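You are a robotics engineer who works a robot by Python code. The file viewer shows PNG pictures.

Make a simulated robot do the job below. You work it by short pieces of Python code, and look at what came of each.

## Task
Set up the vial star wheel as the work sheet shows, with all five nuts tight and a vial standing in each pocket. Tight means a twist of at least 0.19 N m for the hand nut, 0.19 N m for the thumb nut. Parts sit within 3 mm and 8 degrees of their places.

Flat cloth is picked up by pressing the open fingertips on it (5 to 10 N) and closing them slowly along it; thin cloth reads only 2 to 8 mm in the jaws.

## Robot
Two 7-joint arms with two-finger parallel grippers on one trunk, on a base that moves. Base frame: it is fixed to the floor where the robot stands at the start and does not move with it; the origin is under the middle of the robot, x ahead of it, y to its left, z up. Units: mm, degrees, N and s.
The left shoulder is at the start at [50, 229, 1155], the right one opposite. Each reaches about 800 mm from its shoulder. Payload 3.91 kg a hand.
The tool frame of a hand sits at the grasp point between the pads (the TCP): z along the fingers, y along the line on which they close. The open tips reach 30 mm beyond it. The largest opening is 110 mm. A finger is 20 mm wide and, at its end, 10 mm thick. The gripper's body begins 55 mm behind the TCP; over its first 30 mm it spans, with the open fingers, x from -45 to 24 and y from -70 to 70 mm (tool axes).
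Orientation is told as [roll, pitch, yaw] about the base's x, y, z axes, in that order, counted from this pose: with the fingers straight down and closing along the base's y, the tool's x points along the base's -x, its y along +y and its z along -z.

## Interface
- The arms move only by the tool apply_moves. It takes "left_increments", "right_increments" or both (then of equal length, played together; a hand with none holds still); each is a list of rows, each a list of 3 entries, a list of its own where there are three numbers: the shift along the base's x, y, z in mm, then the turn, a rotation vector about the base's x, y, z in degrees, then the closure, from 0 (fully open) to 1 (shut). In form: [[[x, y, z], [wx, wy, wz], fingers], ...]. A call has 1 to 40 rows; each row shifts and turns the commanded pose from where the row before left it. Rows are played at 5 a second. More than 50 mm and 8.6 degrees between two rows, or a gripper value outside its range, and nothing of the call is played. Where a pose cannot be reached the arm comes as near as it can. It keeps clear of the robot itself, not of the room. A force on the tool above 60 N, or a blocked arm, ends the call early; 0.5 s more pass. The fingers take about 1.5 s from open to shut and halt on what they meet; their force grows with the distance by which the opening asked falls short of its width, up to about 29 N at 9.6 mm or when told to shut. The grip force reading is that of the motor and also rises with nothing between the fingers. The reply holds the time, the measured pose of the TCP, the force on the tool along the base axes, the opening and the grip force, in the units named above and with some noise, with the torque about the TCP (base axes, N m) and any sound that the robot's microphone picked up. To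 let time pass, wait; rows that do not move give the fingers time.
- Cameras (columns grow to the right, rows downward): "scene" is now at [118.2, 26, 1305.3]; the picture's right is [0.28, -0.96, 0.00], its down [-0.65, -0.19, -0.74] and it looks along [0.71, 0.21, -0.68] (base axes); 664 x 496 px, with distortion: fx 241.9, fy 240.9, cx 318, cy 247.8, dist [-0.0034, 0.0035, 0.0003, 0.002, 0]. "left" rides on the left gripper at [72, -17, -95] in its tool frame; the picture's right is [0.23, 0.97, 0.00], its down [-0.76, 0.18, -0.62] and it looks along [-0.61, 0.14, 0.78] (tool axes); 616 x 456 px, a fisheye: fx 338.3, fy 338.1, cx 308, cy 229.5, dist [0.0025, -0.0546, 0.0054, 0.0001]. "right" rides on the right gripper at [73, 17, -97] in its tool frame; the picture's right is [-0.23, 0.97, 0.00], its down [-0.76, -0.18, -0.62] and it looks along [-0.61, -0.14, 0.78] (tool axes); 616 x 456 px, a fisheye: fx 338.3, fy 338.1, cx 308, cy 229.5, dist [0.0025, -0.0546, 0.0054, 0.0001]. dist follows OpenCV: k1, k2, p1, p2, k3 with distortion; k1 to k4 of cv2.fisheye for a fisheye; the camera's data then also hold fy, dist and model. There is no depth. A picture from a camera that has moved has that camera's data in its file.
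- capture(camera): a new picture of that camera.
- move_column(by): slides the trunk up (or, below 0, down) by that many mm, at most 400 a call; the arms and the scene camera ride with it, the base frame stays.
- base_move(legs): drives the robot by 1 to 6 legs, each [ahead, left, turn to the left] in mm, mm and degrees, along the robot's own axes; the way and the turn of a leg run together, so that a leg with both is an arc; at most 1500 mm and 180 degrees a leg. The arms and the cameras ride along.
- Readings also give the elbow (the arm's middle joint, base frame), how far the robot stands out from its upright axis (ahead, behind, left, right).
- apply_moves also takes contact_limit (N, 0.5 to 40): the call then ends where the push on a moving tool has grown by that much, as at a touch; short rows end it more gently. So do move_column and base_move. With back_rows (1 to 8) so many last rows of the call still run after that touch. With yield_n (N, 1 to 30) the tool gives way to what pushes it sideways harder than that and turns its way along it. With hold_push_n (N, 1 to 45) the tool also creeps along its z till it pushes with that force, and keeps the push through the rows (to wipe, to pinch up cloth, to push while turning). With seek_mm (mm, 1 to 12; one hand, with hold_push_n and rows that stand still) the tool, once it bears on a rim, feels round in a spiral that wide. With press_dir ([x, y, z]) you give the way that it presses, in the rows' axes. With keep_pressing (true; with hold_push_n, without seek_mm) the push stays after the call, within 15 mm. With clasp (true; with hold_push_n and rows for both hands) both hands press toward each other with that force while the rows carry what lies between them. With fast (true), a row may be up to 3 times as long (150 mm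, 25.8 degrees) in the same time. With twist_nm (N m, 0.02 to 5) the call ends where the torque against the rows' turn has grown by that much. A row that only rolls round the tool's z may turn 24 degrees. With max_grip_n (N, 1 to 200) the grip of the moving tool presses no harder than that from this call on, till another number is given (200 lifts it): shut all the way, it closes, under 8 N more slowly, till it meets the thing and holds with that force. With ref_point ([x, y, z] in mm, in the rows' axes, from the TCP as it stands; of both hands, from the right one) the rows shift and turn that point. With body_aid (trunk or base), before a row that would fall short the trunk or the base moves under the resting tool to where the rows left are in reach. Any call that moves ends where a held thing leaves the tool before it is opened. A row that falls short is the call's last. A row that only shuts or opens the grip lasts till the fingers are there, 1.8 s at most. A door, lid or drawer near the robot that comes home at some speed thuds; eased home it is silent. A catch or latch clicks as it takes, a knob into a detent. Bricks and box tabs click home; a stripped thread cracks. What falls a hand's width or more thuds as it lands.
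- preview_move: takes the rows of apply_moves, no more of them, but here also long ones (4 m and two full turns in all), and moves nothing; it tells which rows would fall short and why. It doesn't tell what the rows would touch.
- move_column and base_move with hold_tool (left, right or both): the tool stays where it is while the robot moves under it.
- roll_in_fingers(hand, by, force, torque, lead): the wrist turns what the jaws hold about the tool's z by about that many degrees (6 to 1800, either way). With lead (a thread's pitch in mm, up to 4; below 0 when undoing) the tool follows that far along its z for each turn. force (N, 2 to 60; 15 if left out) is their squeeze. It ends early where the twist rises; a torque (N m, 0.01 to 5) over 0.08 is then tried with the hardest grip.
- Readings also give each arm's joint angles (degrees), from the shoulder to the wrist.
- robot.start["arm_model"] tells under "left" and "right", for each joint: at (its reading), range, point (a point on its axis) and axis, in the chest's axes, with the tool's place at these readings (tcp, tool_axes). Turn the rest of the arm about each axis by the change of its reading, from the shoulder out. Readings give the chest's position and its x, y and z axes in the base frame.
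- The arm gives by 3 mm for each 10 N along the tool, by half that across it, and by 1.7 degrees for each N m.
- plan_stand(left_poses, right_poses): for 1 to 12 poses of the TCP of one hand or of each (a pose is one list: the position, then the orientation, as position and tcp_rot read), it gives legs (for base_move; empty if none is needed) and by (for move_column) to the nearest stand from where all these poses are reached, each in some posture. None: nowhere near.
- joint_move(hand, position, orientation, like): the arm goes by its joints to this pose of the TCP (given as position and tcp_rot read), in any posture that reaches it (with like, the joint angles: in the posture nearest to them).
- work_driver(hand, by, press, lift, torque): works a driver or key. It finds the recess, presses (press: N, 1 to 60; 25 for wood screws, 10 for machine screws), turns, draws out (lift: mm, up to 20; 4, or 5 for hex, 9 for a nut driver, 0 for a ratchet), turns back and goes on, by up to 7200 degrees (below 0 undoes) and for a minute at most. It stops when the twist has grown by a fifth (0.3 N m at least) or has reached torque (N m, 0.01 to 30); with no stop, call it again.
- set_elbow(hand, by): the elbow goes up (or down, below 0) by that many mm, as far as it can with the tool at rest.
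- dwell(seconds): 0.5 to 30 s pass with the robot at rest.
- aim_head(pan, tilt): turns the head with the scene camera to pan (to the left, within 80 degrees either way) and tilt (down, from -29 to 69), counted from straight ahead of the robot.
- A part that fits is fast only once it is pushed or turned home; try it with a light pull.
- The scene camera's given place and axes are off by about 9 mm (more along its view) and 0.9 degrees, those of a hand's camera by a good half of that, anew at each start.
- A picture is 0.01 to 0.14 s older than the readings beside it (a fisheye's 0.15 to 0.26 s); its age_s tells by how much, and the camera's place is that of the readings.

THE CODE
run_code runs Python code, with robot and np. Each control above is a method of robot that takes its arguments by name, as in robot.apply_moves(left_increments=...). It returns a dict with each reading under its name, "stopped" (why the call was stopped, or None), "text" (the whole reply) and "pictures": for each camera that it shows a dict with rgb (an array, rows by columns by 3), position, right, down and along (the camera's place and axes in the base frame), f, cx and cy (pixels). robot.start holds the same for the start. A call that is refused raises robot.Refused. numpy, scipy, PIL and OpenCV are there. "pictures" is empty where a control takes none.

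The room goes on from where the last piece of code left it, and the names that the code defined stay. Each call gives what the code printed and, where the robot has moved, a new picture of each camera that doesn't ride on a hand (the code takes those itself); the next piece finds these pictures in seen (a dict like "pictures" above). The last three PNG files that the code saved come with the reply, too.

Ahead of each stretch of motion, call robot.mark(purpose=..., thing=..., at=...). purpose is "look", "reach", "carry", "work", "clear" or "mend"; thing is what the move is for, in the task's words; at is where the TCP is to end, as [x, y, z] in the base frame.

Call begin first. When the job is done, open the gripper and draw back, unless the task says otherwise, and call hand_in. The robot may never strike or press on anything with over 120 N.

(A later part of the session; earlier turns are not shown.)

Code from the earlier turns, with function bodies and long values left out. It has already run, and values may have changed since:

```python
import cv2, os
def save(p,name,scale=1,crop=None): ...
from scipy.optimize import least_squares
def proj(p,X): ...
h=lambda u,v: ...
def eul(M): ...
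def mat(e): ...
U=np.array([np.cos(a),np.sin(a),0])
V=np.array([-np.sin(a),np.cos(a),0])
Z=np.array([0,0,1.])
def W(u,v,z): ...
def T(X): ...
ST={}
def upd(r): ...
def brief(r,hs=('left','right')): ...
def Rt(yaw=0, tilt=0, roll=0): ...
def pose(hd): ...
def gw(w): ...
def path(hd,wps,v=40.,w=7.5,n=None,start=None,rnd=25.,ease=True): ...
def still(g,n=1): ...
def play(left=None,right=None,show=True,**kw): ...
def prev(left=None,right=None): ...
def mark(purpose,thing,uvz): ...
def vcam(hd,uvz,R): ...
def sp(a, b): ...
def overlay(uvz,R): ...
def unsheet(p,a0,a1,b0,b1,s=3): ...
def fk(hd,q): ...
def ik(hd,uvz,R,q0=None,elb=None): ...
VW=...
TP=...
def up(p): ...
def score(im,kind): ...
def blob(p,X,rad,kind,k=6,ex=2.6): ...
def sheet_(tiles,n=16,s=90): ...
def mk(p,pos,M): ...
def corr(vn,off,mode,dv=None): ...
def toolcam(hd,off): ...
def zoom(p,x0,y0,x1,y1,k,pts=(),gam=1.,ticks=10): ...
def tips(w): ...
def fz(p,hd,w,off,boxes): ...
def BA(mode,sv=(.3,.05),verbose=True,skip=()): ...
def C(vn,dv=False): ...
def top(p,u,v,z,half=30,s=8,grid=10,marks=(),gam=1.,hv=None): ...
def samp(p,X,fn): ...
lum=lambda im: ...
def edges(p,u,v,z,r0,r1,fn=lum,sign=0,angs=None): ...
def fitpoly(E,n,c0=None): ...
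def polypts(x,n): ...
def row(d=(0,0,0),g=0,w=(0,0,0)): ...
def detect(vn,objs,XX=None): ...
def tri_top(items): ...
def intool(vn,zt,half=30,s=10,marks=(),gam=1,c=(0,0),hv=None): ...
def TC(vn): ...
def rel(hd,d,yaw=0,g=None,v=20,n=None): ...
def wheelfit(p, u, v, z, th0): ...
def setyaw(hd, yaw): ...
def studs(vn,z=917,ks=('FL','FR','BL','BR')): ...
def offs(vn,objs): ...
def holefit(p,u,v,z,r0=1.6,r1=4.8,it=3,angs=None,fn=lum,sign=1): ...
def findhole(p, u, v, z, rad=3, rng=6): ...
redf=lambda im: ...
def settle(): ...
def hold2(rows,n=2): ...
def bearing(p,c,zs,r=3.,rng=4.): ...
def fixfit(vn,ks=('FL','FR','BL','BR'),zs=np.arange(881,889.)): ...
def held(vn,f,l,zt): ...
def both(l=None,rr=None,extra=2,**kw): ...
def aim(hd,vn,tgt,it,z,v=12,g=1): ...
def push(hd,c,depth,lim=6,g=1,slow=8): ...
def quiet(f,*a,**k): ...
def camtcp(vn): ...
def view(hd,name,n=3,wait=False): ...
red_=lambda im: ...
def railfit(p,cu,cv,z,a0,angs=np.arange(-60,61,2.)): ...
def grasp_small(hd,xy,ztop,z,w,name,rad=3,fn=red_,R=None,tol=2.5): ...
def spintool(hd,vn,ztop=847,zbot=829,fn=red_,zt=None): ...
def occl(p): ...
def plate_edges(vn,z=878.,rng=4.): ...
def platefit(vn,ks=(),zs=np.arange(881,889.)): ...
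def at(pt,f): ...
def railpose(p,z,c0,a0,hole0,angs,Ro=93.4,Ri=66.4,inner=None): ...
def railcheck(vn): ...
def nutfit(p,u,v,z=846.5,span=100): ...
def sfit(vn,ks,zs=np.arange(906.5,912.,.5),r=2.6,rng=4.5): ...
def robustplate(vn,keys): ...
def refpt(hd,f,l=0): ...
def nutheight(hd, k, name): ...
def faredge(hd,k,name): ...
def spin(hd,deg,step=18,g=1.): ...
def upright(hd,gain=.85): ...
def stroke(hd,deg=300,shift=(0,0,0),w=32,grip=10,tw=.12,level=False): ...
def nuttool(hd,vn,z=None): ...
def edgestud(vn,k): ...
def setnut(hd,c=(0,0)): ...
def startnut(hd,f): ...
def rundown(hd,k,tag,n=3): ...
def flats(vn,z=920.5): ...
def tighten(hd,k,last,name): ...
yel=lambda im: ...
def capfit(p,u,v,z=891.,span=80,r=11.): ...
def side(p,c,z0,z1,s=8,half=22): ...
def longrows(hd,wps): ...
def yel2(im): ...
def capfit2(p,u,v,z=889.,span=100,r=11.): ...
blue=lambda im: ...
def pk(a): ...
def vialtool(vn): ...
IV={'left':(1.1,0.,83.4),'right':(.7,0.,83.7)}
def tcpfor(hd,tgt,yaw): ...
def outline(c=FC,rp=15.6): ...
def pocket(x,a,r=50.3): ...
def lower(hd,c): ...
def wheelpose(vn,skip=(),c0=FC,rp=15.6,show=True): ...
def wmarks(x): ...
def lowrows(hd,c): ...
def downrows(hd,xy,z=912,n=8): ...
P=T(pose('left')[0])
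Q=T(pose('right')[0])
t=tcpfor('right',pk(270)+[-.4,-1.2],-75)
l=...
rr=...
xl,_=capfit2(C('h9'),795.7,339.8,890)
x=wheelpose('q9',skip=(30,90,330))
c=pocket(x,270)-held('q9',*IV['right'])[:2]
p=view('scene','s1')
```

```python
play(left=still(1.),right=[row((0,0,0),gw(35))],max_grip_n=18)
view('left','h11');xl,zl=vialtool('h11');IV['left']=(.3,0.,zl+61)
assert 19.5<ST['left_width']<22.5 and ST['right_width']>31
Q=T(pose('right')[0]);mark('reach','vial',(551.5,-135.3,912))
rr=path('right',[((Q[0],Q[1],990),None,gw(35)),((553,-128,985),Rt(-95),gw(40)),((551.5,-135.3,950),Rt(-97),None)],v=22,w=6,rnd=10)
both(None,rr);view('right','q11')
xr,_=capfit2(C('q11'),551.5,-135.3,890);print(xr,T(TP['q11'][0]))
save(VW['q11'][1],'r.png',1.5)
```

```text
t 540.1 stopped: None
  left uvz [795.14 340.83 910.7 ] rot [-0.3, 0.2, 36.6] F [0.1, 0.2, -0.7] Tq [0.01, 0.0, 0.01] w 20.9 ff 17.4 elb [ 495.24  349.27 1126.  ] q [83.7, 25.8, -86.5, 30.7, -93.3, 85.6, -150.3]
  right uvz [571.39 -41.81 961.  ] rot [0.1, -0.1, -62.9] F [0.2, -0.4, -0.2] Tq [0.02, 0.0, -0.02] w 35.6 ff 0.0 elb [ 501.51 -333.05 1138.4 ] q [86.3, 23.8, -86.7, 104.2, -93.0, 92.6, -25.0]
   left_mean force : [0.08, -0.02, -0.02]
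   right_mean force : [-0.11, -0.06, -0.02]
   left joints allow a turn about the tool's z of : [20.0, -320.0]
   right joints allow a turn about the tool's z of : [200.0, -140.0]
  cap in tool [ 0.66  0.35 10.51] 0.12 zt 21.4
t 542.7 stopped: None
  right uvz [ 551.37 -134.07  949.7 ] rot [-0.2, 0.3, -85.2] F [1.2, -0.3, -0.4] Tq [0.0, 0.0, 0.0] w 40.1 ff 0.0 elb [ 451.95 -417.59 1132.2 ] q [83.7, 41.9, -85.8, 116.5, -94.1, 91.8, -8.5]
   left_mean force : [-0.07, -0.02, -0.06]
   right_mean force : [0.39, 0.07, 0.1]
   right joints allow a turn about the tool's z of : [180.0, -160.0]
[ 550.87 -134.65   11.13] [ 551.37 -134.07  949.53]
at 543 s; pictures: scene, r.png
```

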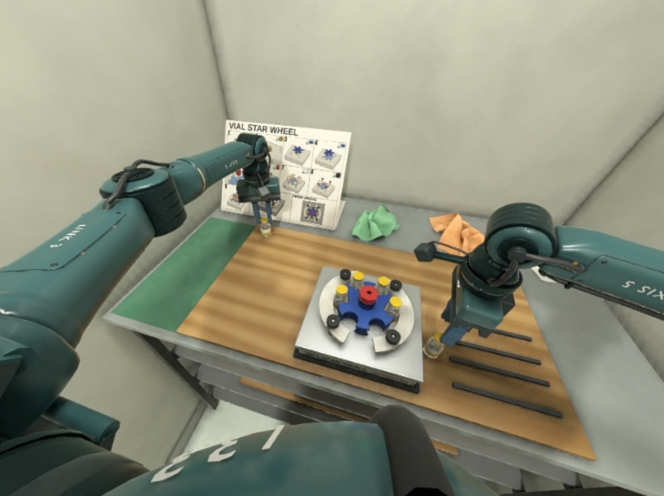

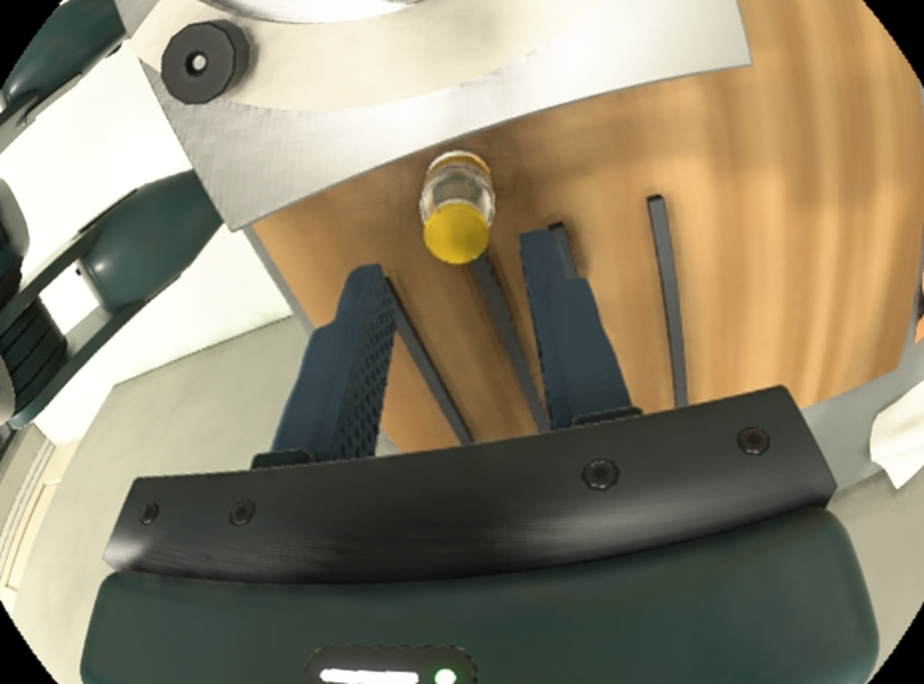

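```python
Q=T(pose('right')[0])
both(None,path('right',[((550.9,-134.4,933),None,gw(38)),((550.9,-134.4,912),None,gw(36))],v=13,rnd=4),extra=1)
play(right=still(1.),max_grip_n=18)
view('right','q12');xr,zr=vialtool('q12');IV['right']=(xr[0]+xr[2]-11,0.,zr+61);print(IV)
assert 19.5<ST['right_width']<22.5
Q=T(pose('right')[0]);t=tcpfor('right',pk(210)+[-1,-1.4],-135);mark('carry','vial',(*t,962))
rr=path('right',[((Q[0],Q[1],1016),Rt(-102),1),((t[0],t[1]-5,1020),Rt(-135),1),((t[0],t[1],1004),None,1)],v=24,w=7,rnd=15)
print(len(rr));prev(None,rr);both(None,rr);view('right','q13')
x=wheelpose('q13',skip=(30,90,270,330));c=pocket(x,210)-held('q13',*IV['right'])[:2];print(c)
save(VW['q13'][1],'r.png',1.5)
save(np.hstack([top(C('q13'),560,5,911.5+x[3],62,6.45,10,marks=wmarks(x))[:799],np.vstack([intool(n,IV['right'][2],25,8,marks=[(1,0,13)]) for n in('q12','q13')])[:799]]),'s.png')
```

```text
t 543.9 stopped: None
  right uvz [ 551.42 -135.3   913.3 ] rot [-0.2, 0.3, -85.2] F [0.6, 0.3, -0.7] Tq [0.02, -0.01, -0.02] w 36.7 ff 0.1 elb [ 448.82 -416.93 1111.6 ] q [79.7, 41.8, -88.3, 115.7, -99.0, 88.3, -9.0]
   right joints allow a turn about the tool's z of : [180.0, -160.0]
t 545.1 stopped: None
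  right uvz [ 551.54 -135.23  913.3 ] rot [-0.2, 0.3, -85.2] F [0.0, 0.5, 0.5] Tq [0.02, 0.0, -0.03] w 20.3 ff 16.4 elb [ 448.82 -416.93 1111.6 ] q [79.7, 41.9, -88.3, 115.7, -99.0, 88.3, -9.0]
   left_mean force : [-0.03, 0.07, -0.37]
   right_mean force : [-0.06, 0.32, 0.27]
   right joints allow a turn about the tool's z of : [180.0, -160.0]
  cap in tool [ 1.1  -0.41 10.29] 0.4 zt 22.8
{'left': (0.3, 0.0, np.float64(82.37470053228287)), 'right': (np.float64(0.39038038562132726), 0.0, np.float64(83.77393345926373))}
12
every row is in reach
t 548.0 stopped: None
  right uvz [ 528.51  -17.98 1003.3 ] rot [0.0, 0.1, -123.2] F [0.0, 0.7, -0.2] Tq [0.01, 0.0, 0.02] w 20.3 ff 15.9 elb [ 508.05 -316.75 1165.  ] q [92.2, 20.3, -84.6, 109.9, -86.0, 95.0, 44.8]
   left_mean force : [0.01, 0.25, 0.34]
   right_mean force : [-0.3, -0.37, -0.37]
   right joints allow a turn about the tool's z of : [130.0, -210.0]
  wheel [570.25   7.71   0.46   1.36  15.61] n 81 med 0.16 {150: 49, 210: 32}
[-1.49  0.39]
at 548 s; pictures: scene, r.png, s.png
```

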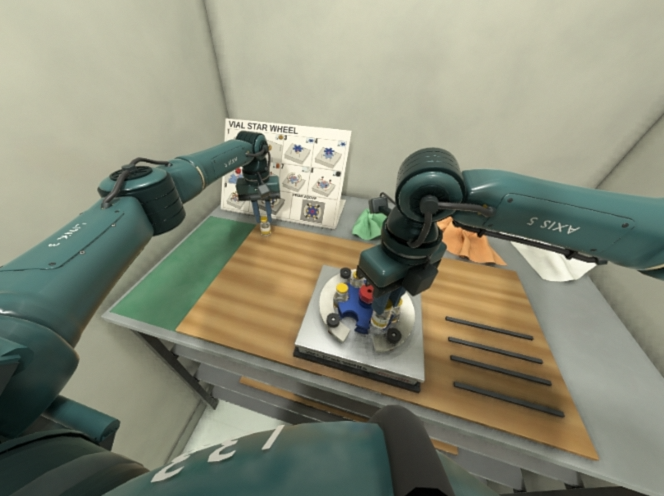

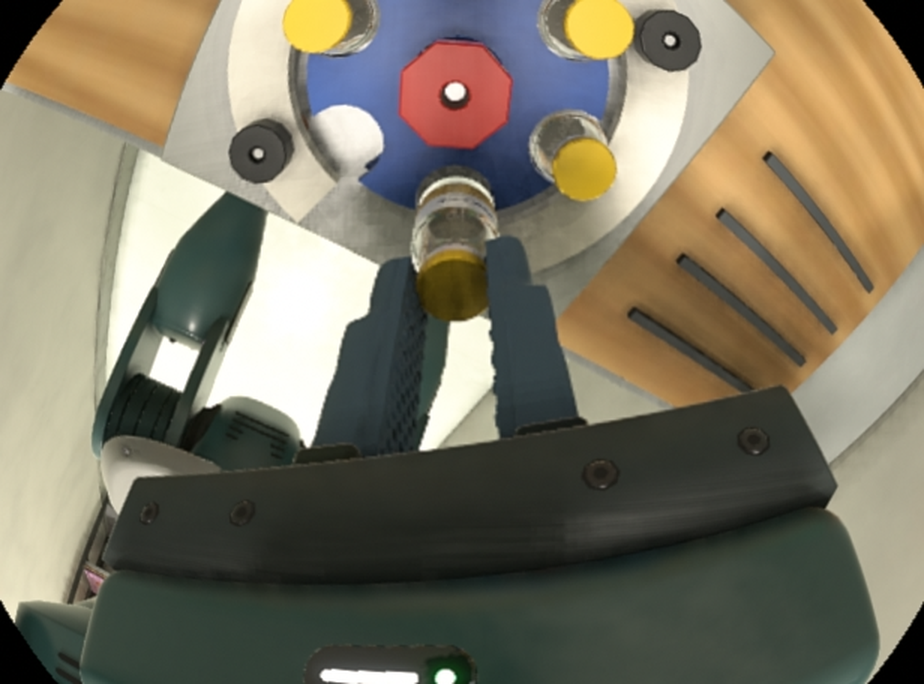

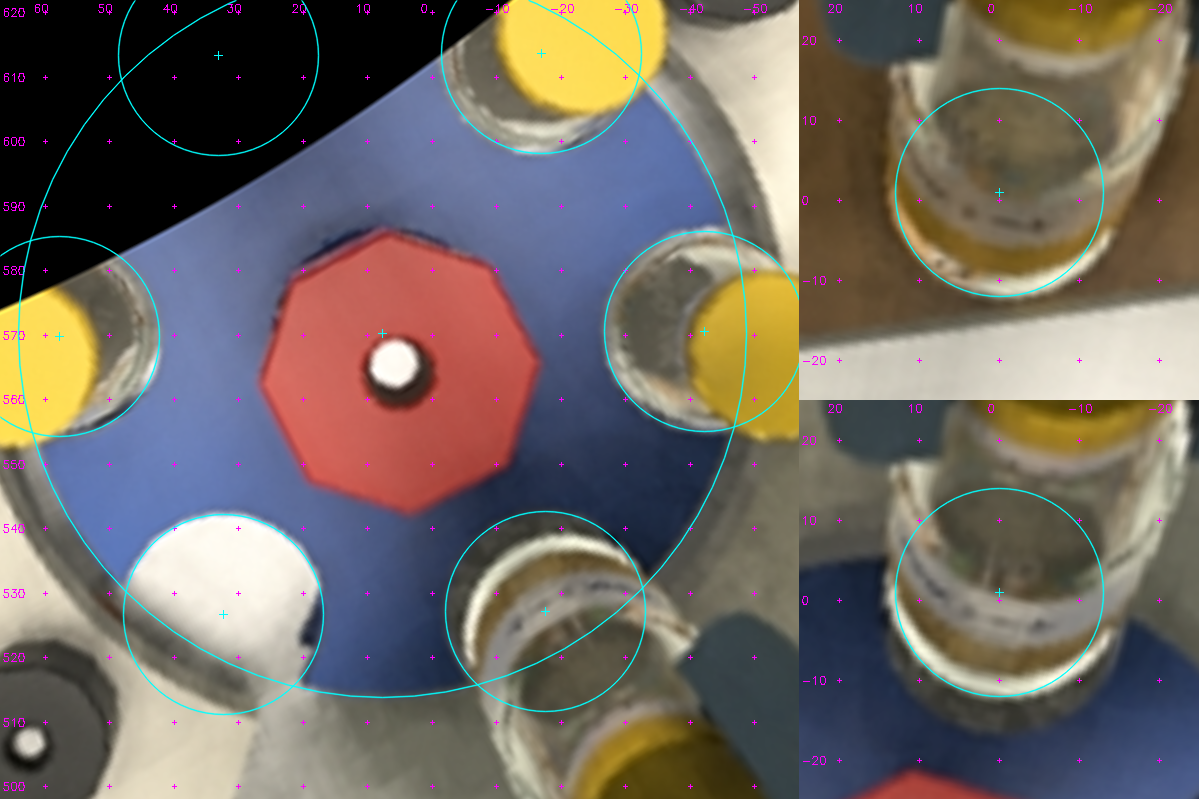

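```python
r=play(right=lowrows('right',(-1.3,.55)),contact_limit=2.5)
print('bottom',ST['right_position'][2]-IV['right'][2])
view('right','q14');save(VW['q14'][1],'r.png',1.5)
```

```text
t 550.8 stopped: stopped in row 11 (right hand): the force on the tool changed by as much as was asked; the commanded pose now lies on the row's line, as far along as the tool got
  right uvz [526.45 -14.68 963.3 ] rot [0.0, 0.1, -123.1] F [0.5, 0.4, -0.9] Tq [-0.03, -0.03, 0.01] w 20.3 ff 15.8 elb [ 506.61 -313.89 1144.8 ] q [88.3, 20.3, -88.1, 110.4, -91.1, 91.8, 45.0]
   right joints allow a turn about the tool's z of : [130.0, -210.0]
   stopped in row 11 (right hand) : the force on the tool changed by as much as was asked; the commanded pose now lies on the row's line, as far along as the tool got
bottom 879.5260665407362
at 551 s; pictures: scene, r.png
```

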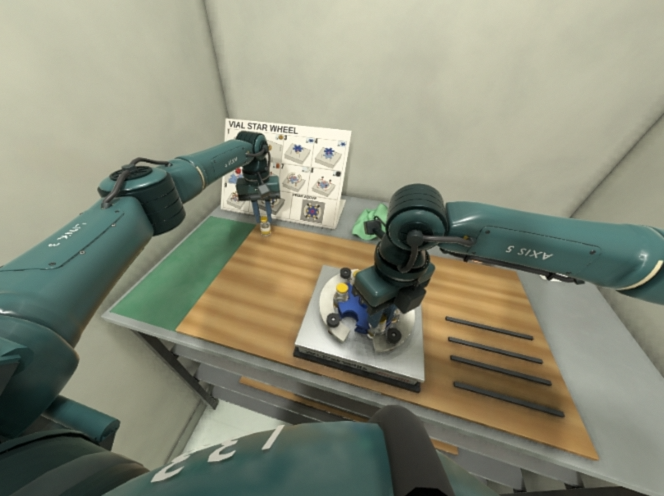

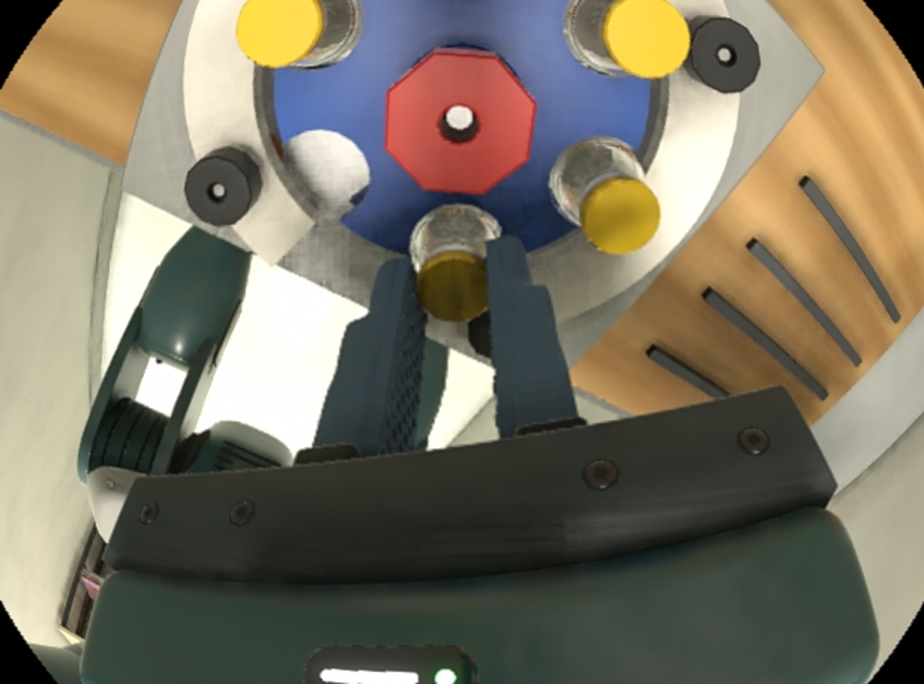

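```python
mark('clear','vial',(490,-260,1050))
play(right=[row((0,0,0),gw(35))],show=False);assert ST['right_width']>31
P=T(pose('left')[0]);Q=T(pose('right')[0]);t=tcpfor('left',pk(150)+[-1.2,.4],132)
rr=path('right',[((Q[0],Q[1],1002),None,gw(35)),((490,-260,1050),Rt(-100),gw(70))],v=30,w=7,rnd=14)
l=path('left',[((P[0]-5,P[1]-4,975),None,1),((560,140,1028),Rt(105),1),((t[0],t[1]+6,1027),Rt(132),1),((t[0],t[1],1003),None,1)],v=27,w=7.5,rnd=16)
print(len(l),len(rr));prev(l,rr)
mark('carry','vial',(*t,961));both(l,rr)
view('left','h12')
x=wheelpose('h12',skip=(30,90,210,270,330));c=pocket(x,150)-held('h12',*IV['left'])[:2];print(c)
save(VW['h12'][1],'l.png',1.5)
save(np.hstack([top(C('h12'),560,15,911.5+x[3],62,6.45,10,marks=wmarks(x))[:799],np.vstack([intool(n,IV['left'][2],25,8,marks=[(1,0,13)]) for n in('h11','h12')])[:799]]),'s.png')
```

```text
21 12
every row is in reach
t 556.0 stopped: None
  left uvz [ 528.88   33.78 1003.9 ] rot [-0.2, -0.1, 143.9] F [-0.1, -0.3, -0.4] Tq [0.0, 0.02, -0.01] w 20.9 ff 17.0 elb [ 504.83  333.32 1171.5 ] q [93.8, 22.8, -85.7, 111.1, -84.7, 94.3, 40.7]
  right uvz [ 490.95 -260.57 1049.7 ] rot [0.0, -0.1, -87.6] F [-0.7, -0.8, -0.4] Tq [0.04, -0.01, 0.03] w 70.3 ff 0.1 elb [ 340.38 -508.17 1166.8 ] q [93.0, 68.6, -73.7, 129.2, -76.8, 104.1, -18.2]
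   left_mean force : [0.36, -0.36, -0.18]
   right_mean force : [-0.02, 0.37, 0.16]
   left joints allow a turn about the tool's z of : [210.0, -130.0]
   right joints allow a turn about the tool's z of : [190.0, -150.0]
  wheel [567.07  13.83   0.45   1.01  15.6 ] n 10 med 0.04 {150: 10}
[-5.37  4.31]
at 556 s; pictures: scene, l.png, s.png
```

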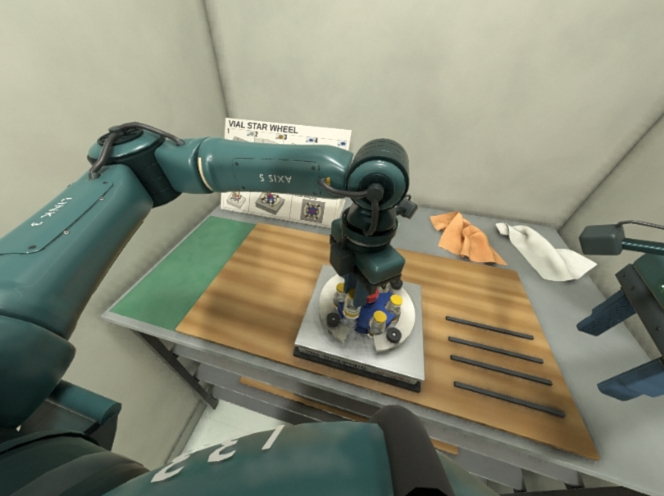

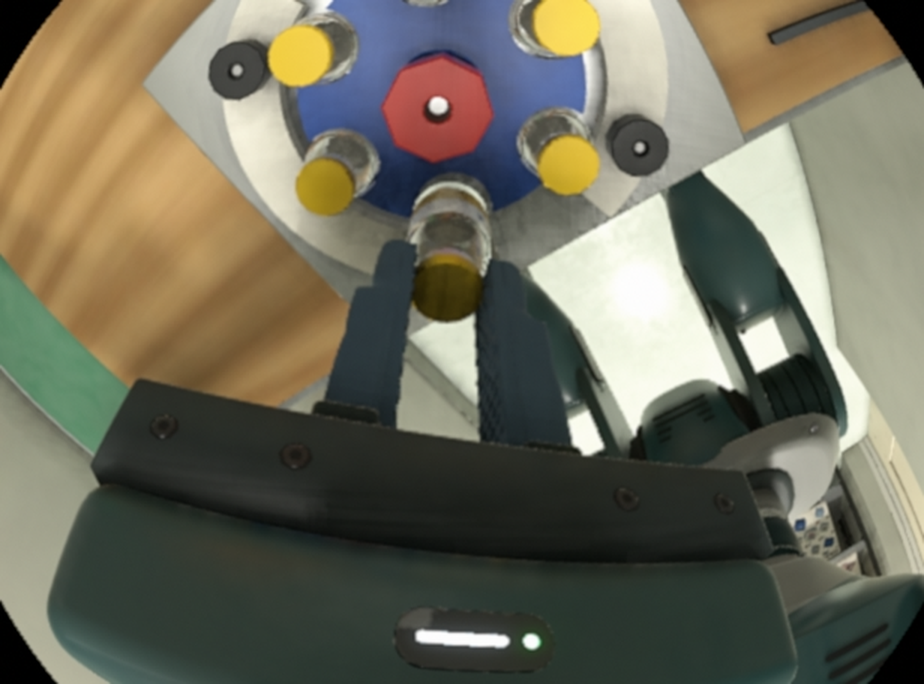

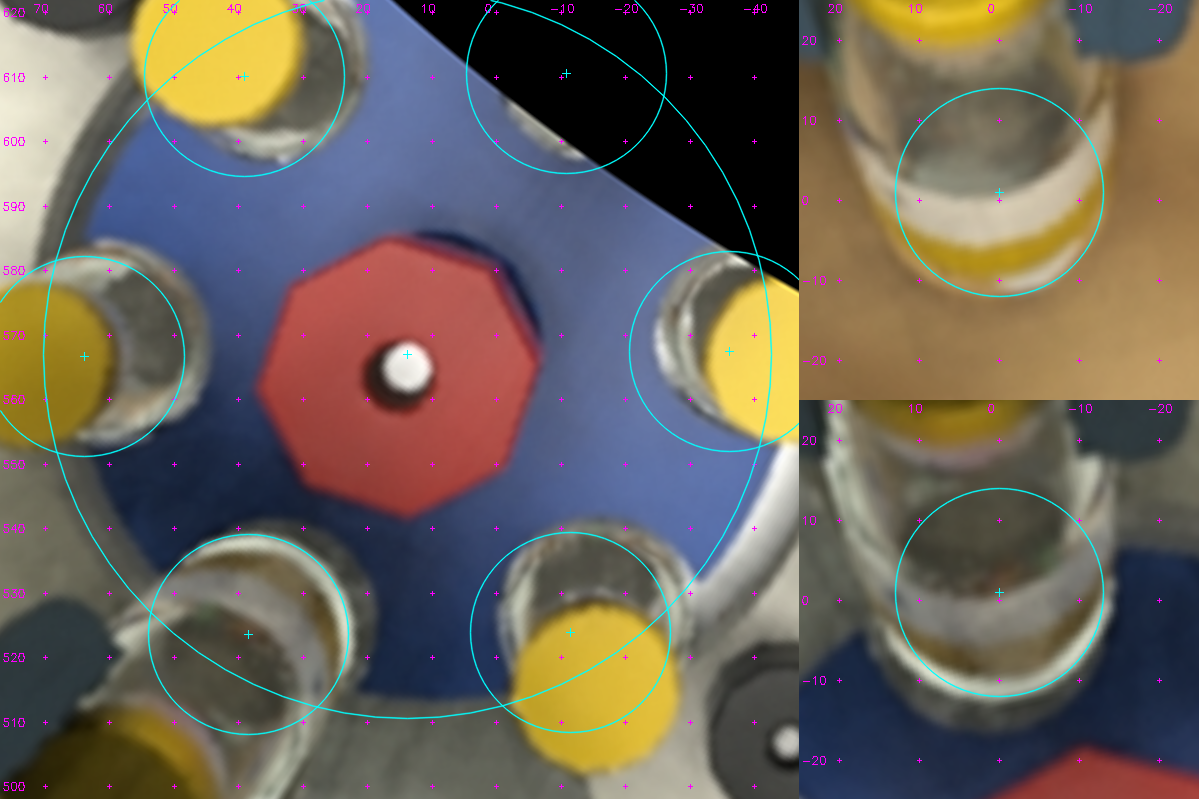

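```python
def wheelpose2(vn,c0,keys=range(30,360,60),rp=15.6,span=70):
    p=C(vn);cam=T(p['position']);x=np.r_[c0,.5,1.,rp]
    fn=lambda im:(im[...,2].astype(float)-im[...,0])/(im[...,2].astype(float)+im[...,0]+10)
    for it in range(2):
        D=[]
        for a in keys:
            c=pocket(x,a,50);angs=a+180+np.arange(-span,span+1,4.)
            E,g=edges(p,*c,911.5+x[3],rp-2.5,rp+2.5,fn=fn,sign=1,angs=angs)
            for e,gg,t in zip(E,g,np.radians(angs)):
                n=np.array([np.cos(t),np.sin(t)]);uv=proj(p,W(*(e-3*n),911.5)[None])[0];uv2=proj(p,W(*(e+3*n),911.5)[None])[0]
                if min(uv[1],uv2[1])>3 and gg>.03 and n@(cam[:2]-e)>0: D.append((a,*e,911.5+x[3]))
        D=np.array(D)
        def raw(y):
            pts=cam[:2]+(D[:,1:3]-cam[:2])*((cam[2]-911.5-y[3])/(cam[2]-D[:,3]))[:,None]
            aa=np.radians(D[:,0]+y[2]);return np.hypot(*(pts-y[:2]-50*np.c_[np.cos(aa),np.sin(aa)]).T)-y[4]
        for sc in(3,1,.5,.4):
            w=1/np.sqrt(1+(raw(x)/sc)**2)
            x=least_squares(lambda y:np.r_[raw(y)*w,(y[3]-1)*.6,(y[4]-rp)*3,(y[2]-.5)*2],x).x
    print('  wheel',x.round(2),len(D),np.median(np.abs(raw(x))).round(2));return x
print('check on earlier views');wheelpose2('h7',(571,10));wheelpose2('h2',(571,10));wheelpose2('q13',(570.5,8))
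x=wheelpose2('h12',(569.5,10));c=pocket(x,150)-held('h12',*IV['left'])[:2];print(c)
save(top(C('h12'),560,15,911.5+x[3],62,7.5,10,marks=wmarks(x)),'s.png')
```

```text
check on earlier views
  wheel [571.14  10.9    0.87   1.14  15.79] 144 0.13
  wheel [571.09  10.39   0.54   0.04  15.88] 145 0.13
  wheel [570.18   7.69   0.5    0.77  15.75] 140 0.16
  wheel [569.45   9.84   0.64   0.93  15.65] 143 0.28
[-3.08  0.18]
at 556 s; pictures: s.png
```

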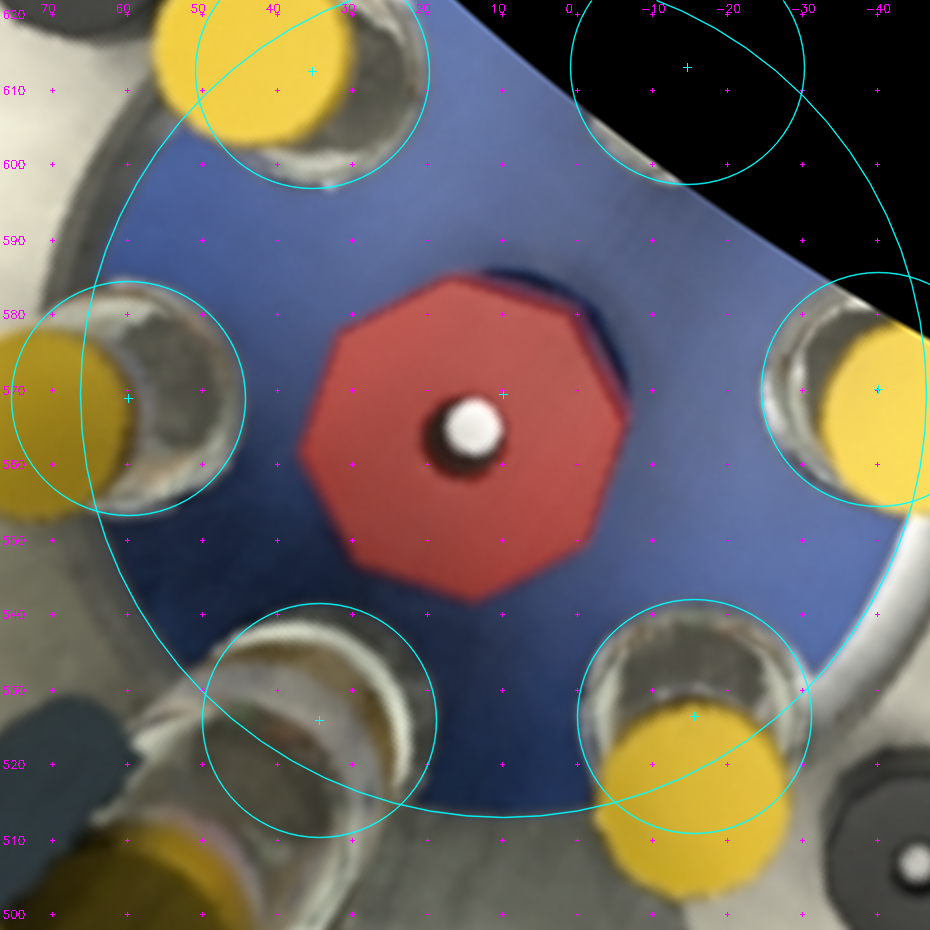

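```python
mark('carry','vial',(526.3,33.8,961))
r=play(left=lowrows('left',(-2.65,0.05)),contact_limit=2.5)
print('bottom',ST['left_position'][2]-IV['left'][2])
view('left','h13');save(VW['h13'][1],'l.png',1.5)
```

```text
t 558.7 stopped: stopped in row 11 (left hand): the force on the tool changed by as much as was asked; the commanded pose now lies on the row's line, as far along as the tool got
  left uvz [527.13  35.17 960.9 ] rot [-0.2, -0.1, 143.8] F [0.0, 0.4, -0.2] Tq [-0.02, 0.02, -0.02] w 20.9 ff 17.2 elb [ 502.95  334.54 1152.5 ] q [89.6, 23.0, -89.3, 112.4, -90.2, 90.8, 41.4]
   left joints allow a turn about the tool's z of : [210.0, -130.0]
   stopped in row 11 (left hand) : the force on the tool changed by as much as was asked; the commanded pose now lies on the row's line, as far along as the tool got
bottom 878.5252994677171
at 559 s; pictures: scene, l.png
```

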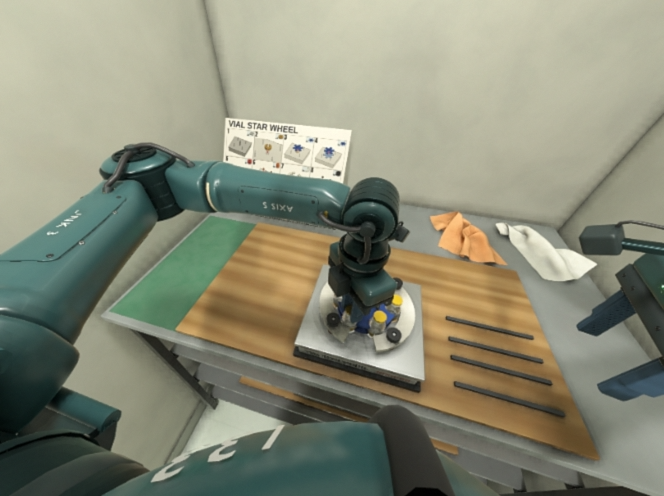

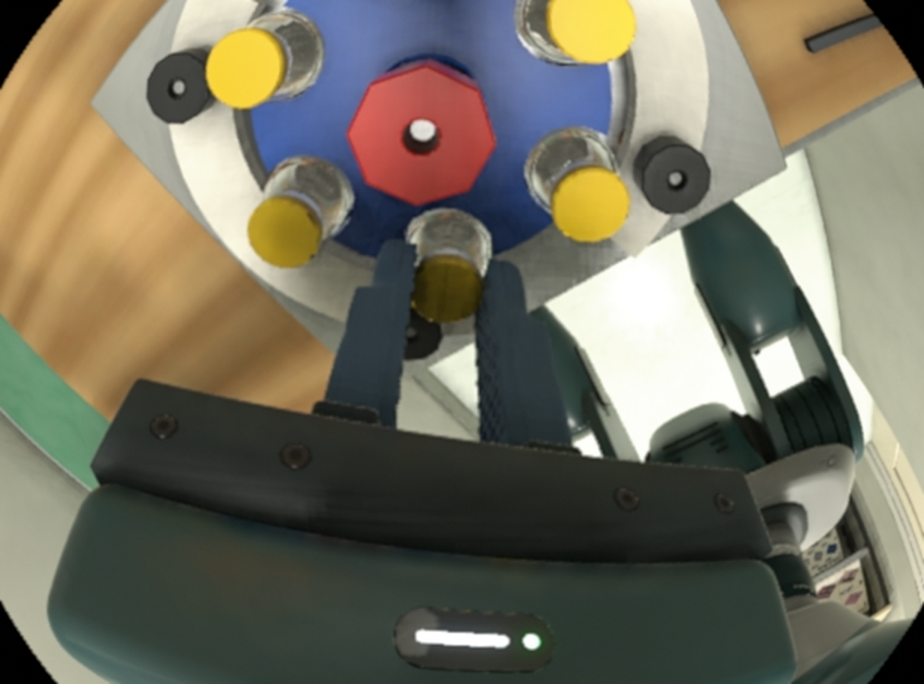

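```python
mark('clear','vial',(490,260,1050))
play(left=[row((0,0,0),gw(35))],show=False);assert ST['left_width']>31
P=T(pose('left')[0])
l=path('left',[((P[0],P[1],1002),None,gw(35)),((490,260,1050),Rt(100),gw(70))],v=30,w=7,rnd=14)
prev(l);both(l,None)
p=view('scene','s2',n=6);save(p,'s.png',6,(280,245,440,405));save(p,'t.png',2)
```

```text
every row is in reach
t 562.6 stopped: None
  left uvz [ 489.01  258.89 1048.8 ] rot [0.0, 0.2, 112.0] F [0.6, -0.3, -0.1] Tq [0.0, -0.02, 0.04] w 69.9 ff 0.0 elb [ 343.39  513.63 1164.4 ] q [93.6, 68.2, -74.0, 130.2, -76.3, 103.6, -16.0]
   left_mean force : [-0.26, -0.12, 0.19]
   right_mean force : [-0.02, 0.34, 0.16]
   left joints allow a turn about the tool's z of : [150.0, -190.0]
at 563 s; pictures: scene, s.png, t.png
```

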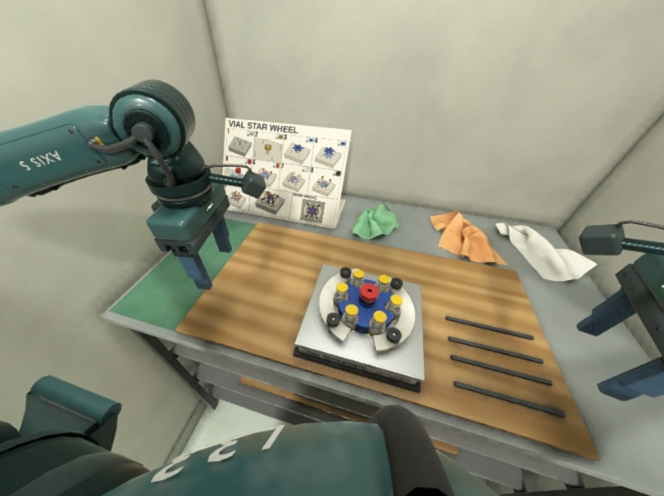

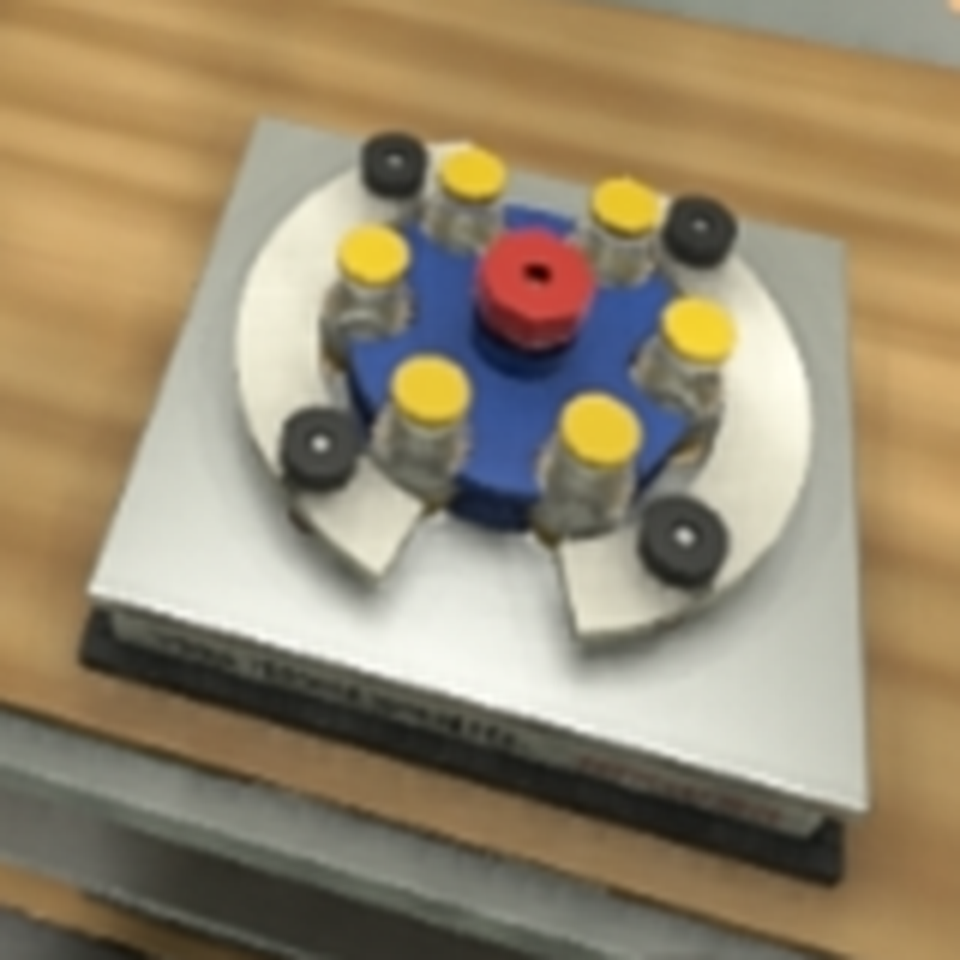

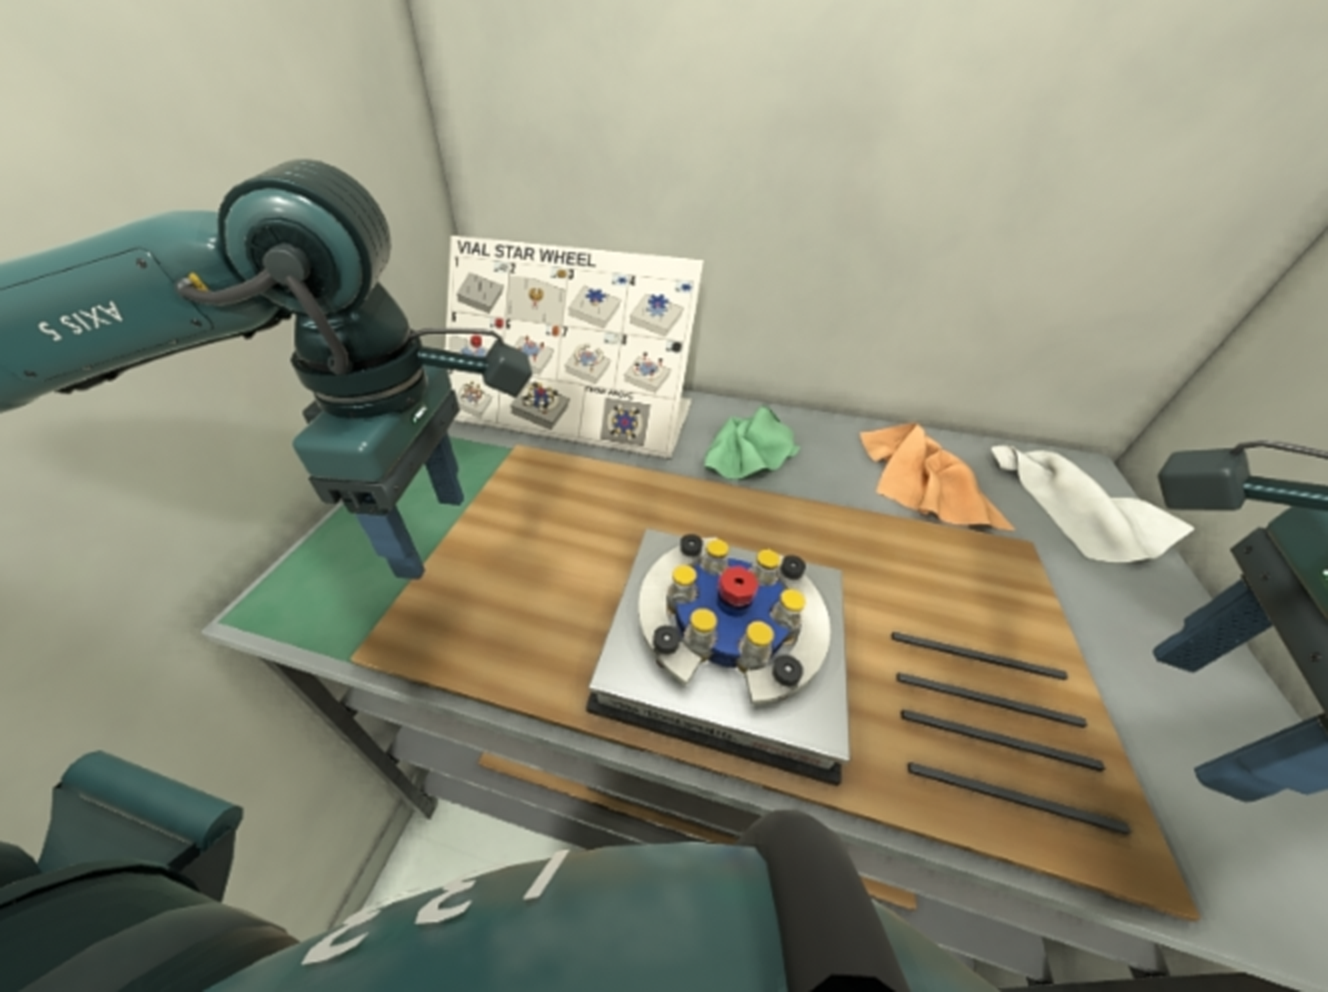

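```python
for vn,c0,ks in(('h12',(569.5,10),(30,90,210,270)),('q13',(570.5,8),(90,270,330)),('h7',(571,10),(30,330))):
    x=wheelpose2(vn,c0)
    for a in ks:
        c=pocket(x,a,50);y,e=capfit2(C(vn),*c,939.5+x[3],span=90);print(vn,a,'cap off',(y[:2]-c).round(1),'r',y[2].round(1),e)
# all six in the last scene picture
p=VW['s2'][1];pts=[]
cam=T(p['position'])
im=top(p,572,10,939.5,90,5,0);m=((im[...,0]>190)&(im[...,1]>160)&(im[...,2]<90)).astype(np.uint8)
n,lab,stt,cen=cv2.connectedComponentsWithStats(m)
pts=np.array([(572+90-(cy+.5)/5,10+90-(cx+.5)/5) for (cx,cy),s in zip(cen[1:],stt[1:]) if s[4]>4000]);c=pts.mean(0);d=pts-c
print(len(pts),'radii',np.hypot(*d.T).round(1),'angles',np.sort(np.degrees(np.arctan2(d[:,1],d[:,0]))%360).round(1))
def face(p,u0=467.,s=5):
    vs=np.arange(135,-115,-1/s);zs=np.arange(885,820,-1/s);X=u0*U+vs[None,:,None]*V+zs[:,None,None]*Z
    return np.clip(samp(p,X,lambda a:a),0,255).astype(np.uint8)
best=[]
for k,(hd,q) in VW.items():
    cp=T(q['position'])
    if cp[0]<440:
        dd=W(467,10,860)-np.array(q['position']);uv=proj(q,W(467,10,860)[None])[0]
        if 20<uv[0]<600 and 10<uv[1]<(480 if hd=='scene' else 270): best.append((q['f']*(467-cp[0])/np.linalg.norm(dd)**2,k))
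best.sort(reverse=True);print(best[:6])
save(np.vstack([face(VW[k][1]) for _,k in best[:3]]),'s.png')
```

```text
wheel [569.45   9.84   0.64   0.93  15.65] 143 0.28
h12 30 cap off [-0.2  0. ] r 10.9 0.05
h12 90 cap off [0.3 0.2] r 10.8 0.08
h12 210 cap off [-0.1  0.2] r 11.0 0.05
h12 270 cap off [-0.3 -1. ] r 10.8 0.11
  wheel [570.18   7.69   0.5    0.77  15.75] 140 0.16
q13 90 cap off [-0.9  1.2] r 10.1 0.18
q13 270 cap off [ 0.1 -0.2] r 10.9 0.04
q13 330 cap off [ 0.3 -0.4] r 10.8 0.07
  wheel [571.14  10.9    0.87   1.14  15.79] 144 0.13
h7 30 cap off [-0.6  0. ] r 10.8 0.08
h7 330 cap off [-0.8 -1. ] r 11.1 0.07
6 radii [50.  50.2 49.9 49.6 49.8 49.6] angles [ 29.5  89.9 151.8 209.2 269.4 331.2]
[(np.float64(0.3518017339153612), 'R0'), (np.float64(0.3478438148413303), 'L26'), (np.float64(0.26311922453325765), 'S0'), (np.float64(0.19865408216113184), 's2'), (np.float64(0.197592878343173), 'S3'), (np.float64(0.19714051867519058), 's0')]
at 563 s; pictures: s.png
```

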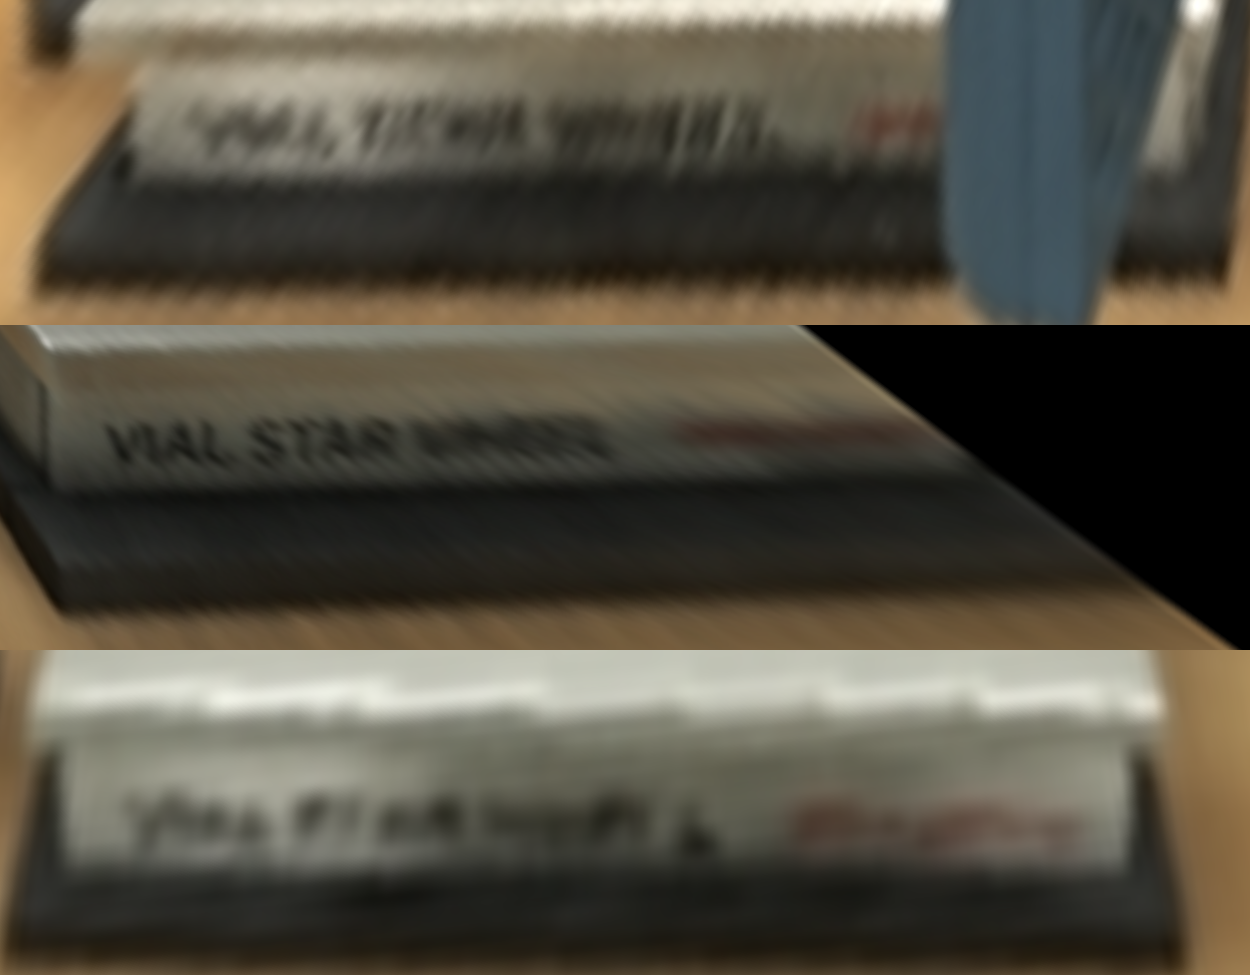

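Request:
hand_in()

```text
Handed in.
```

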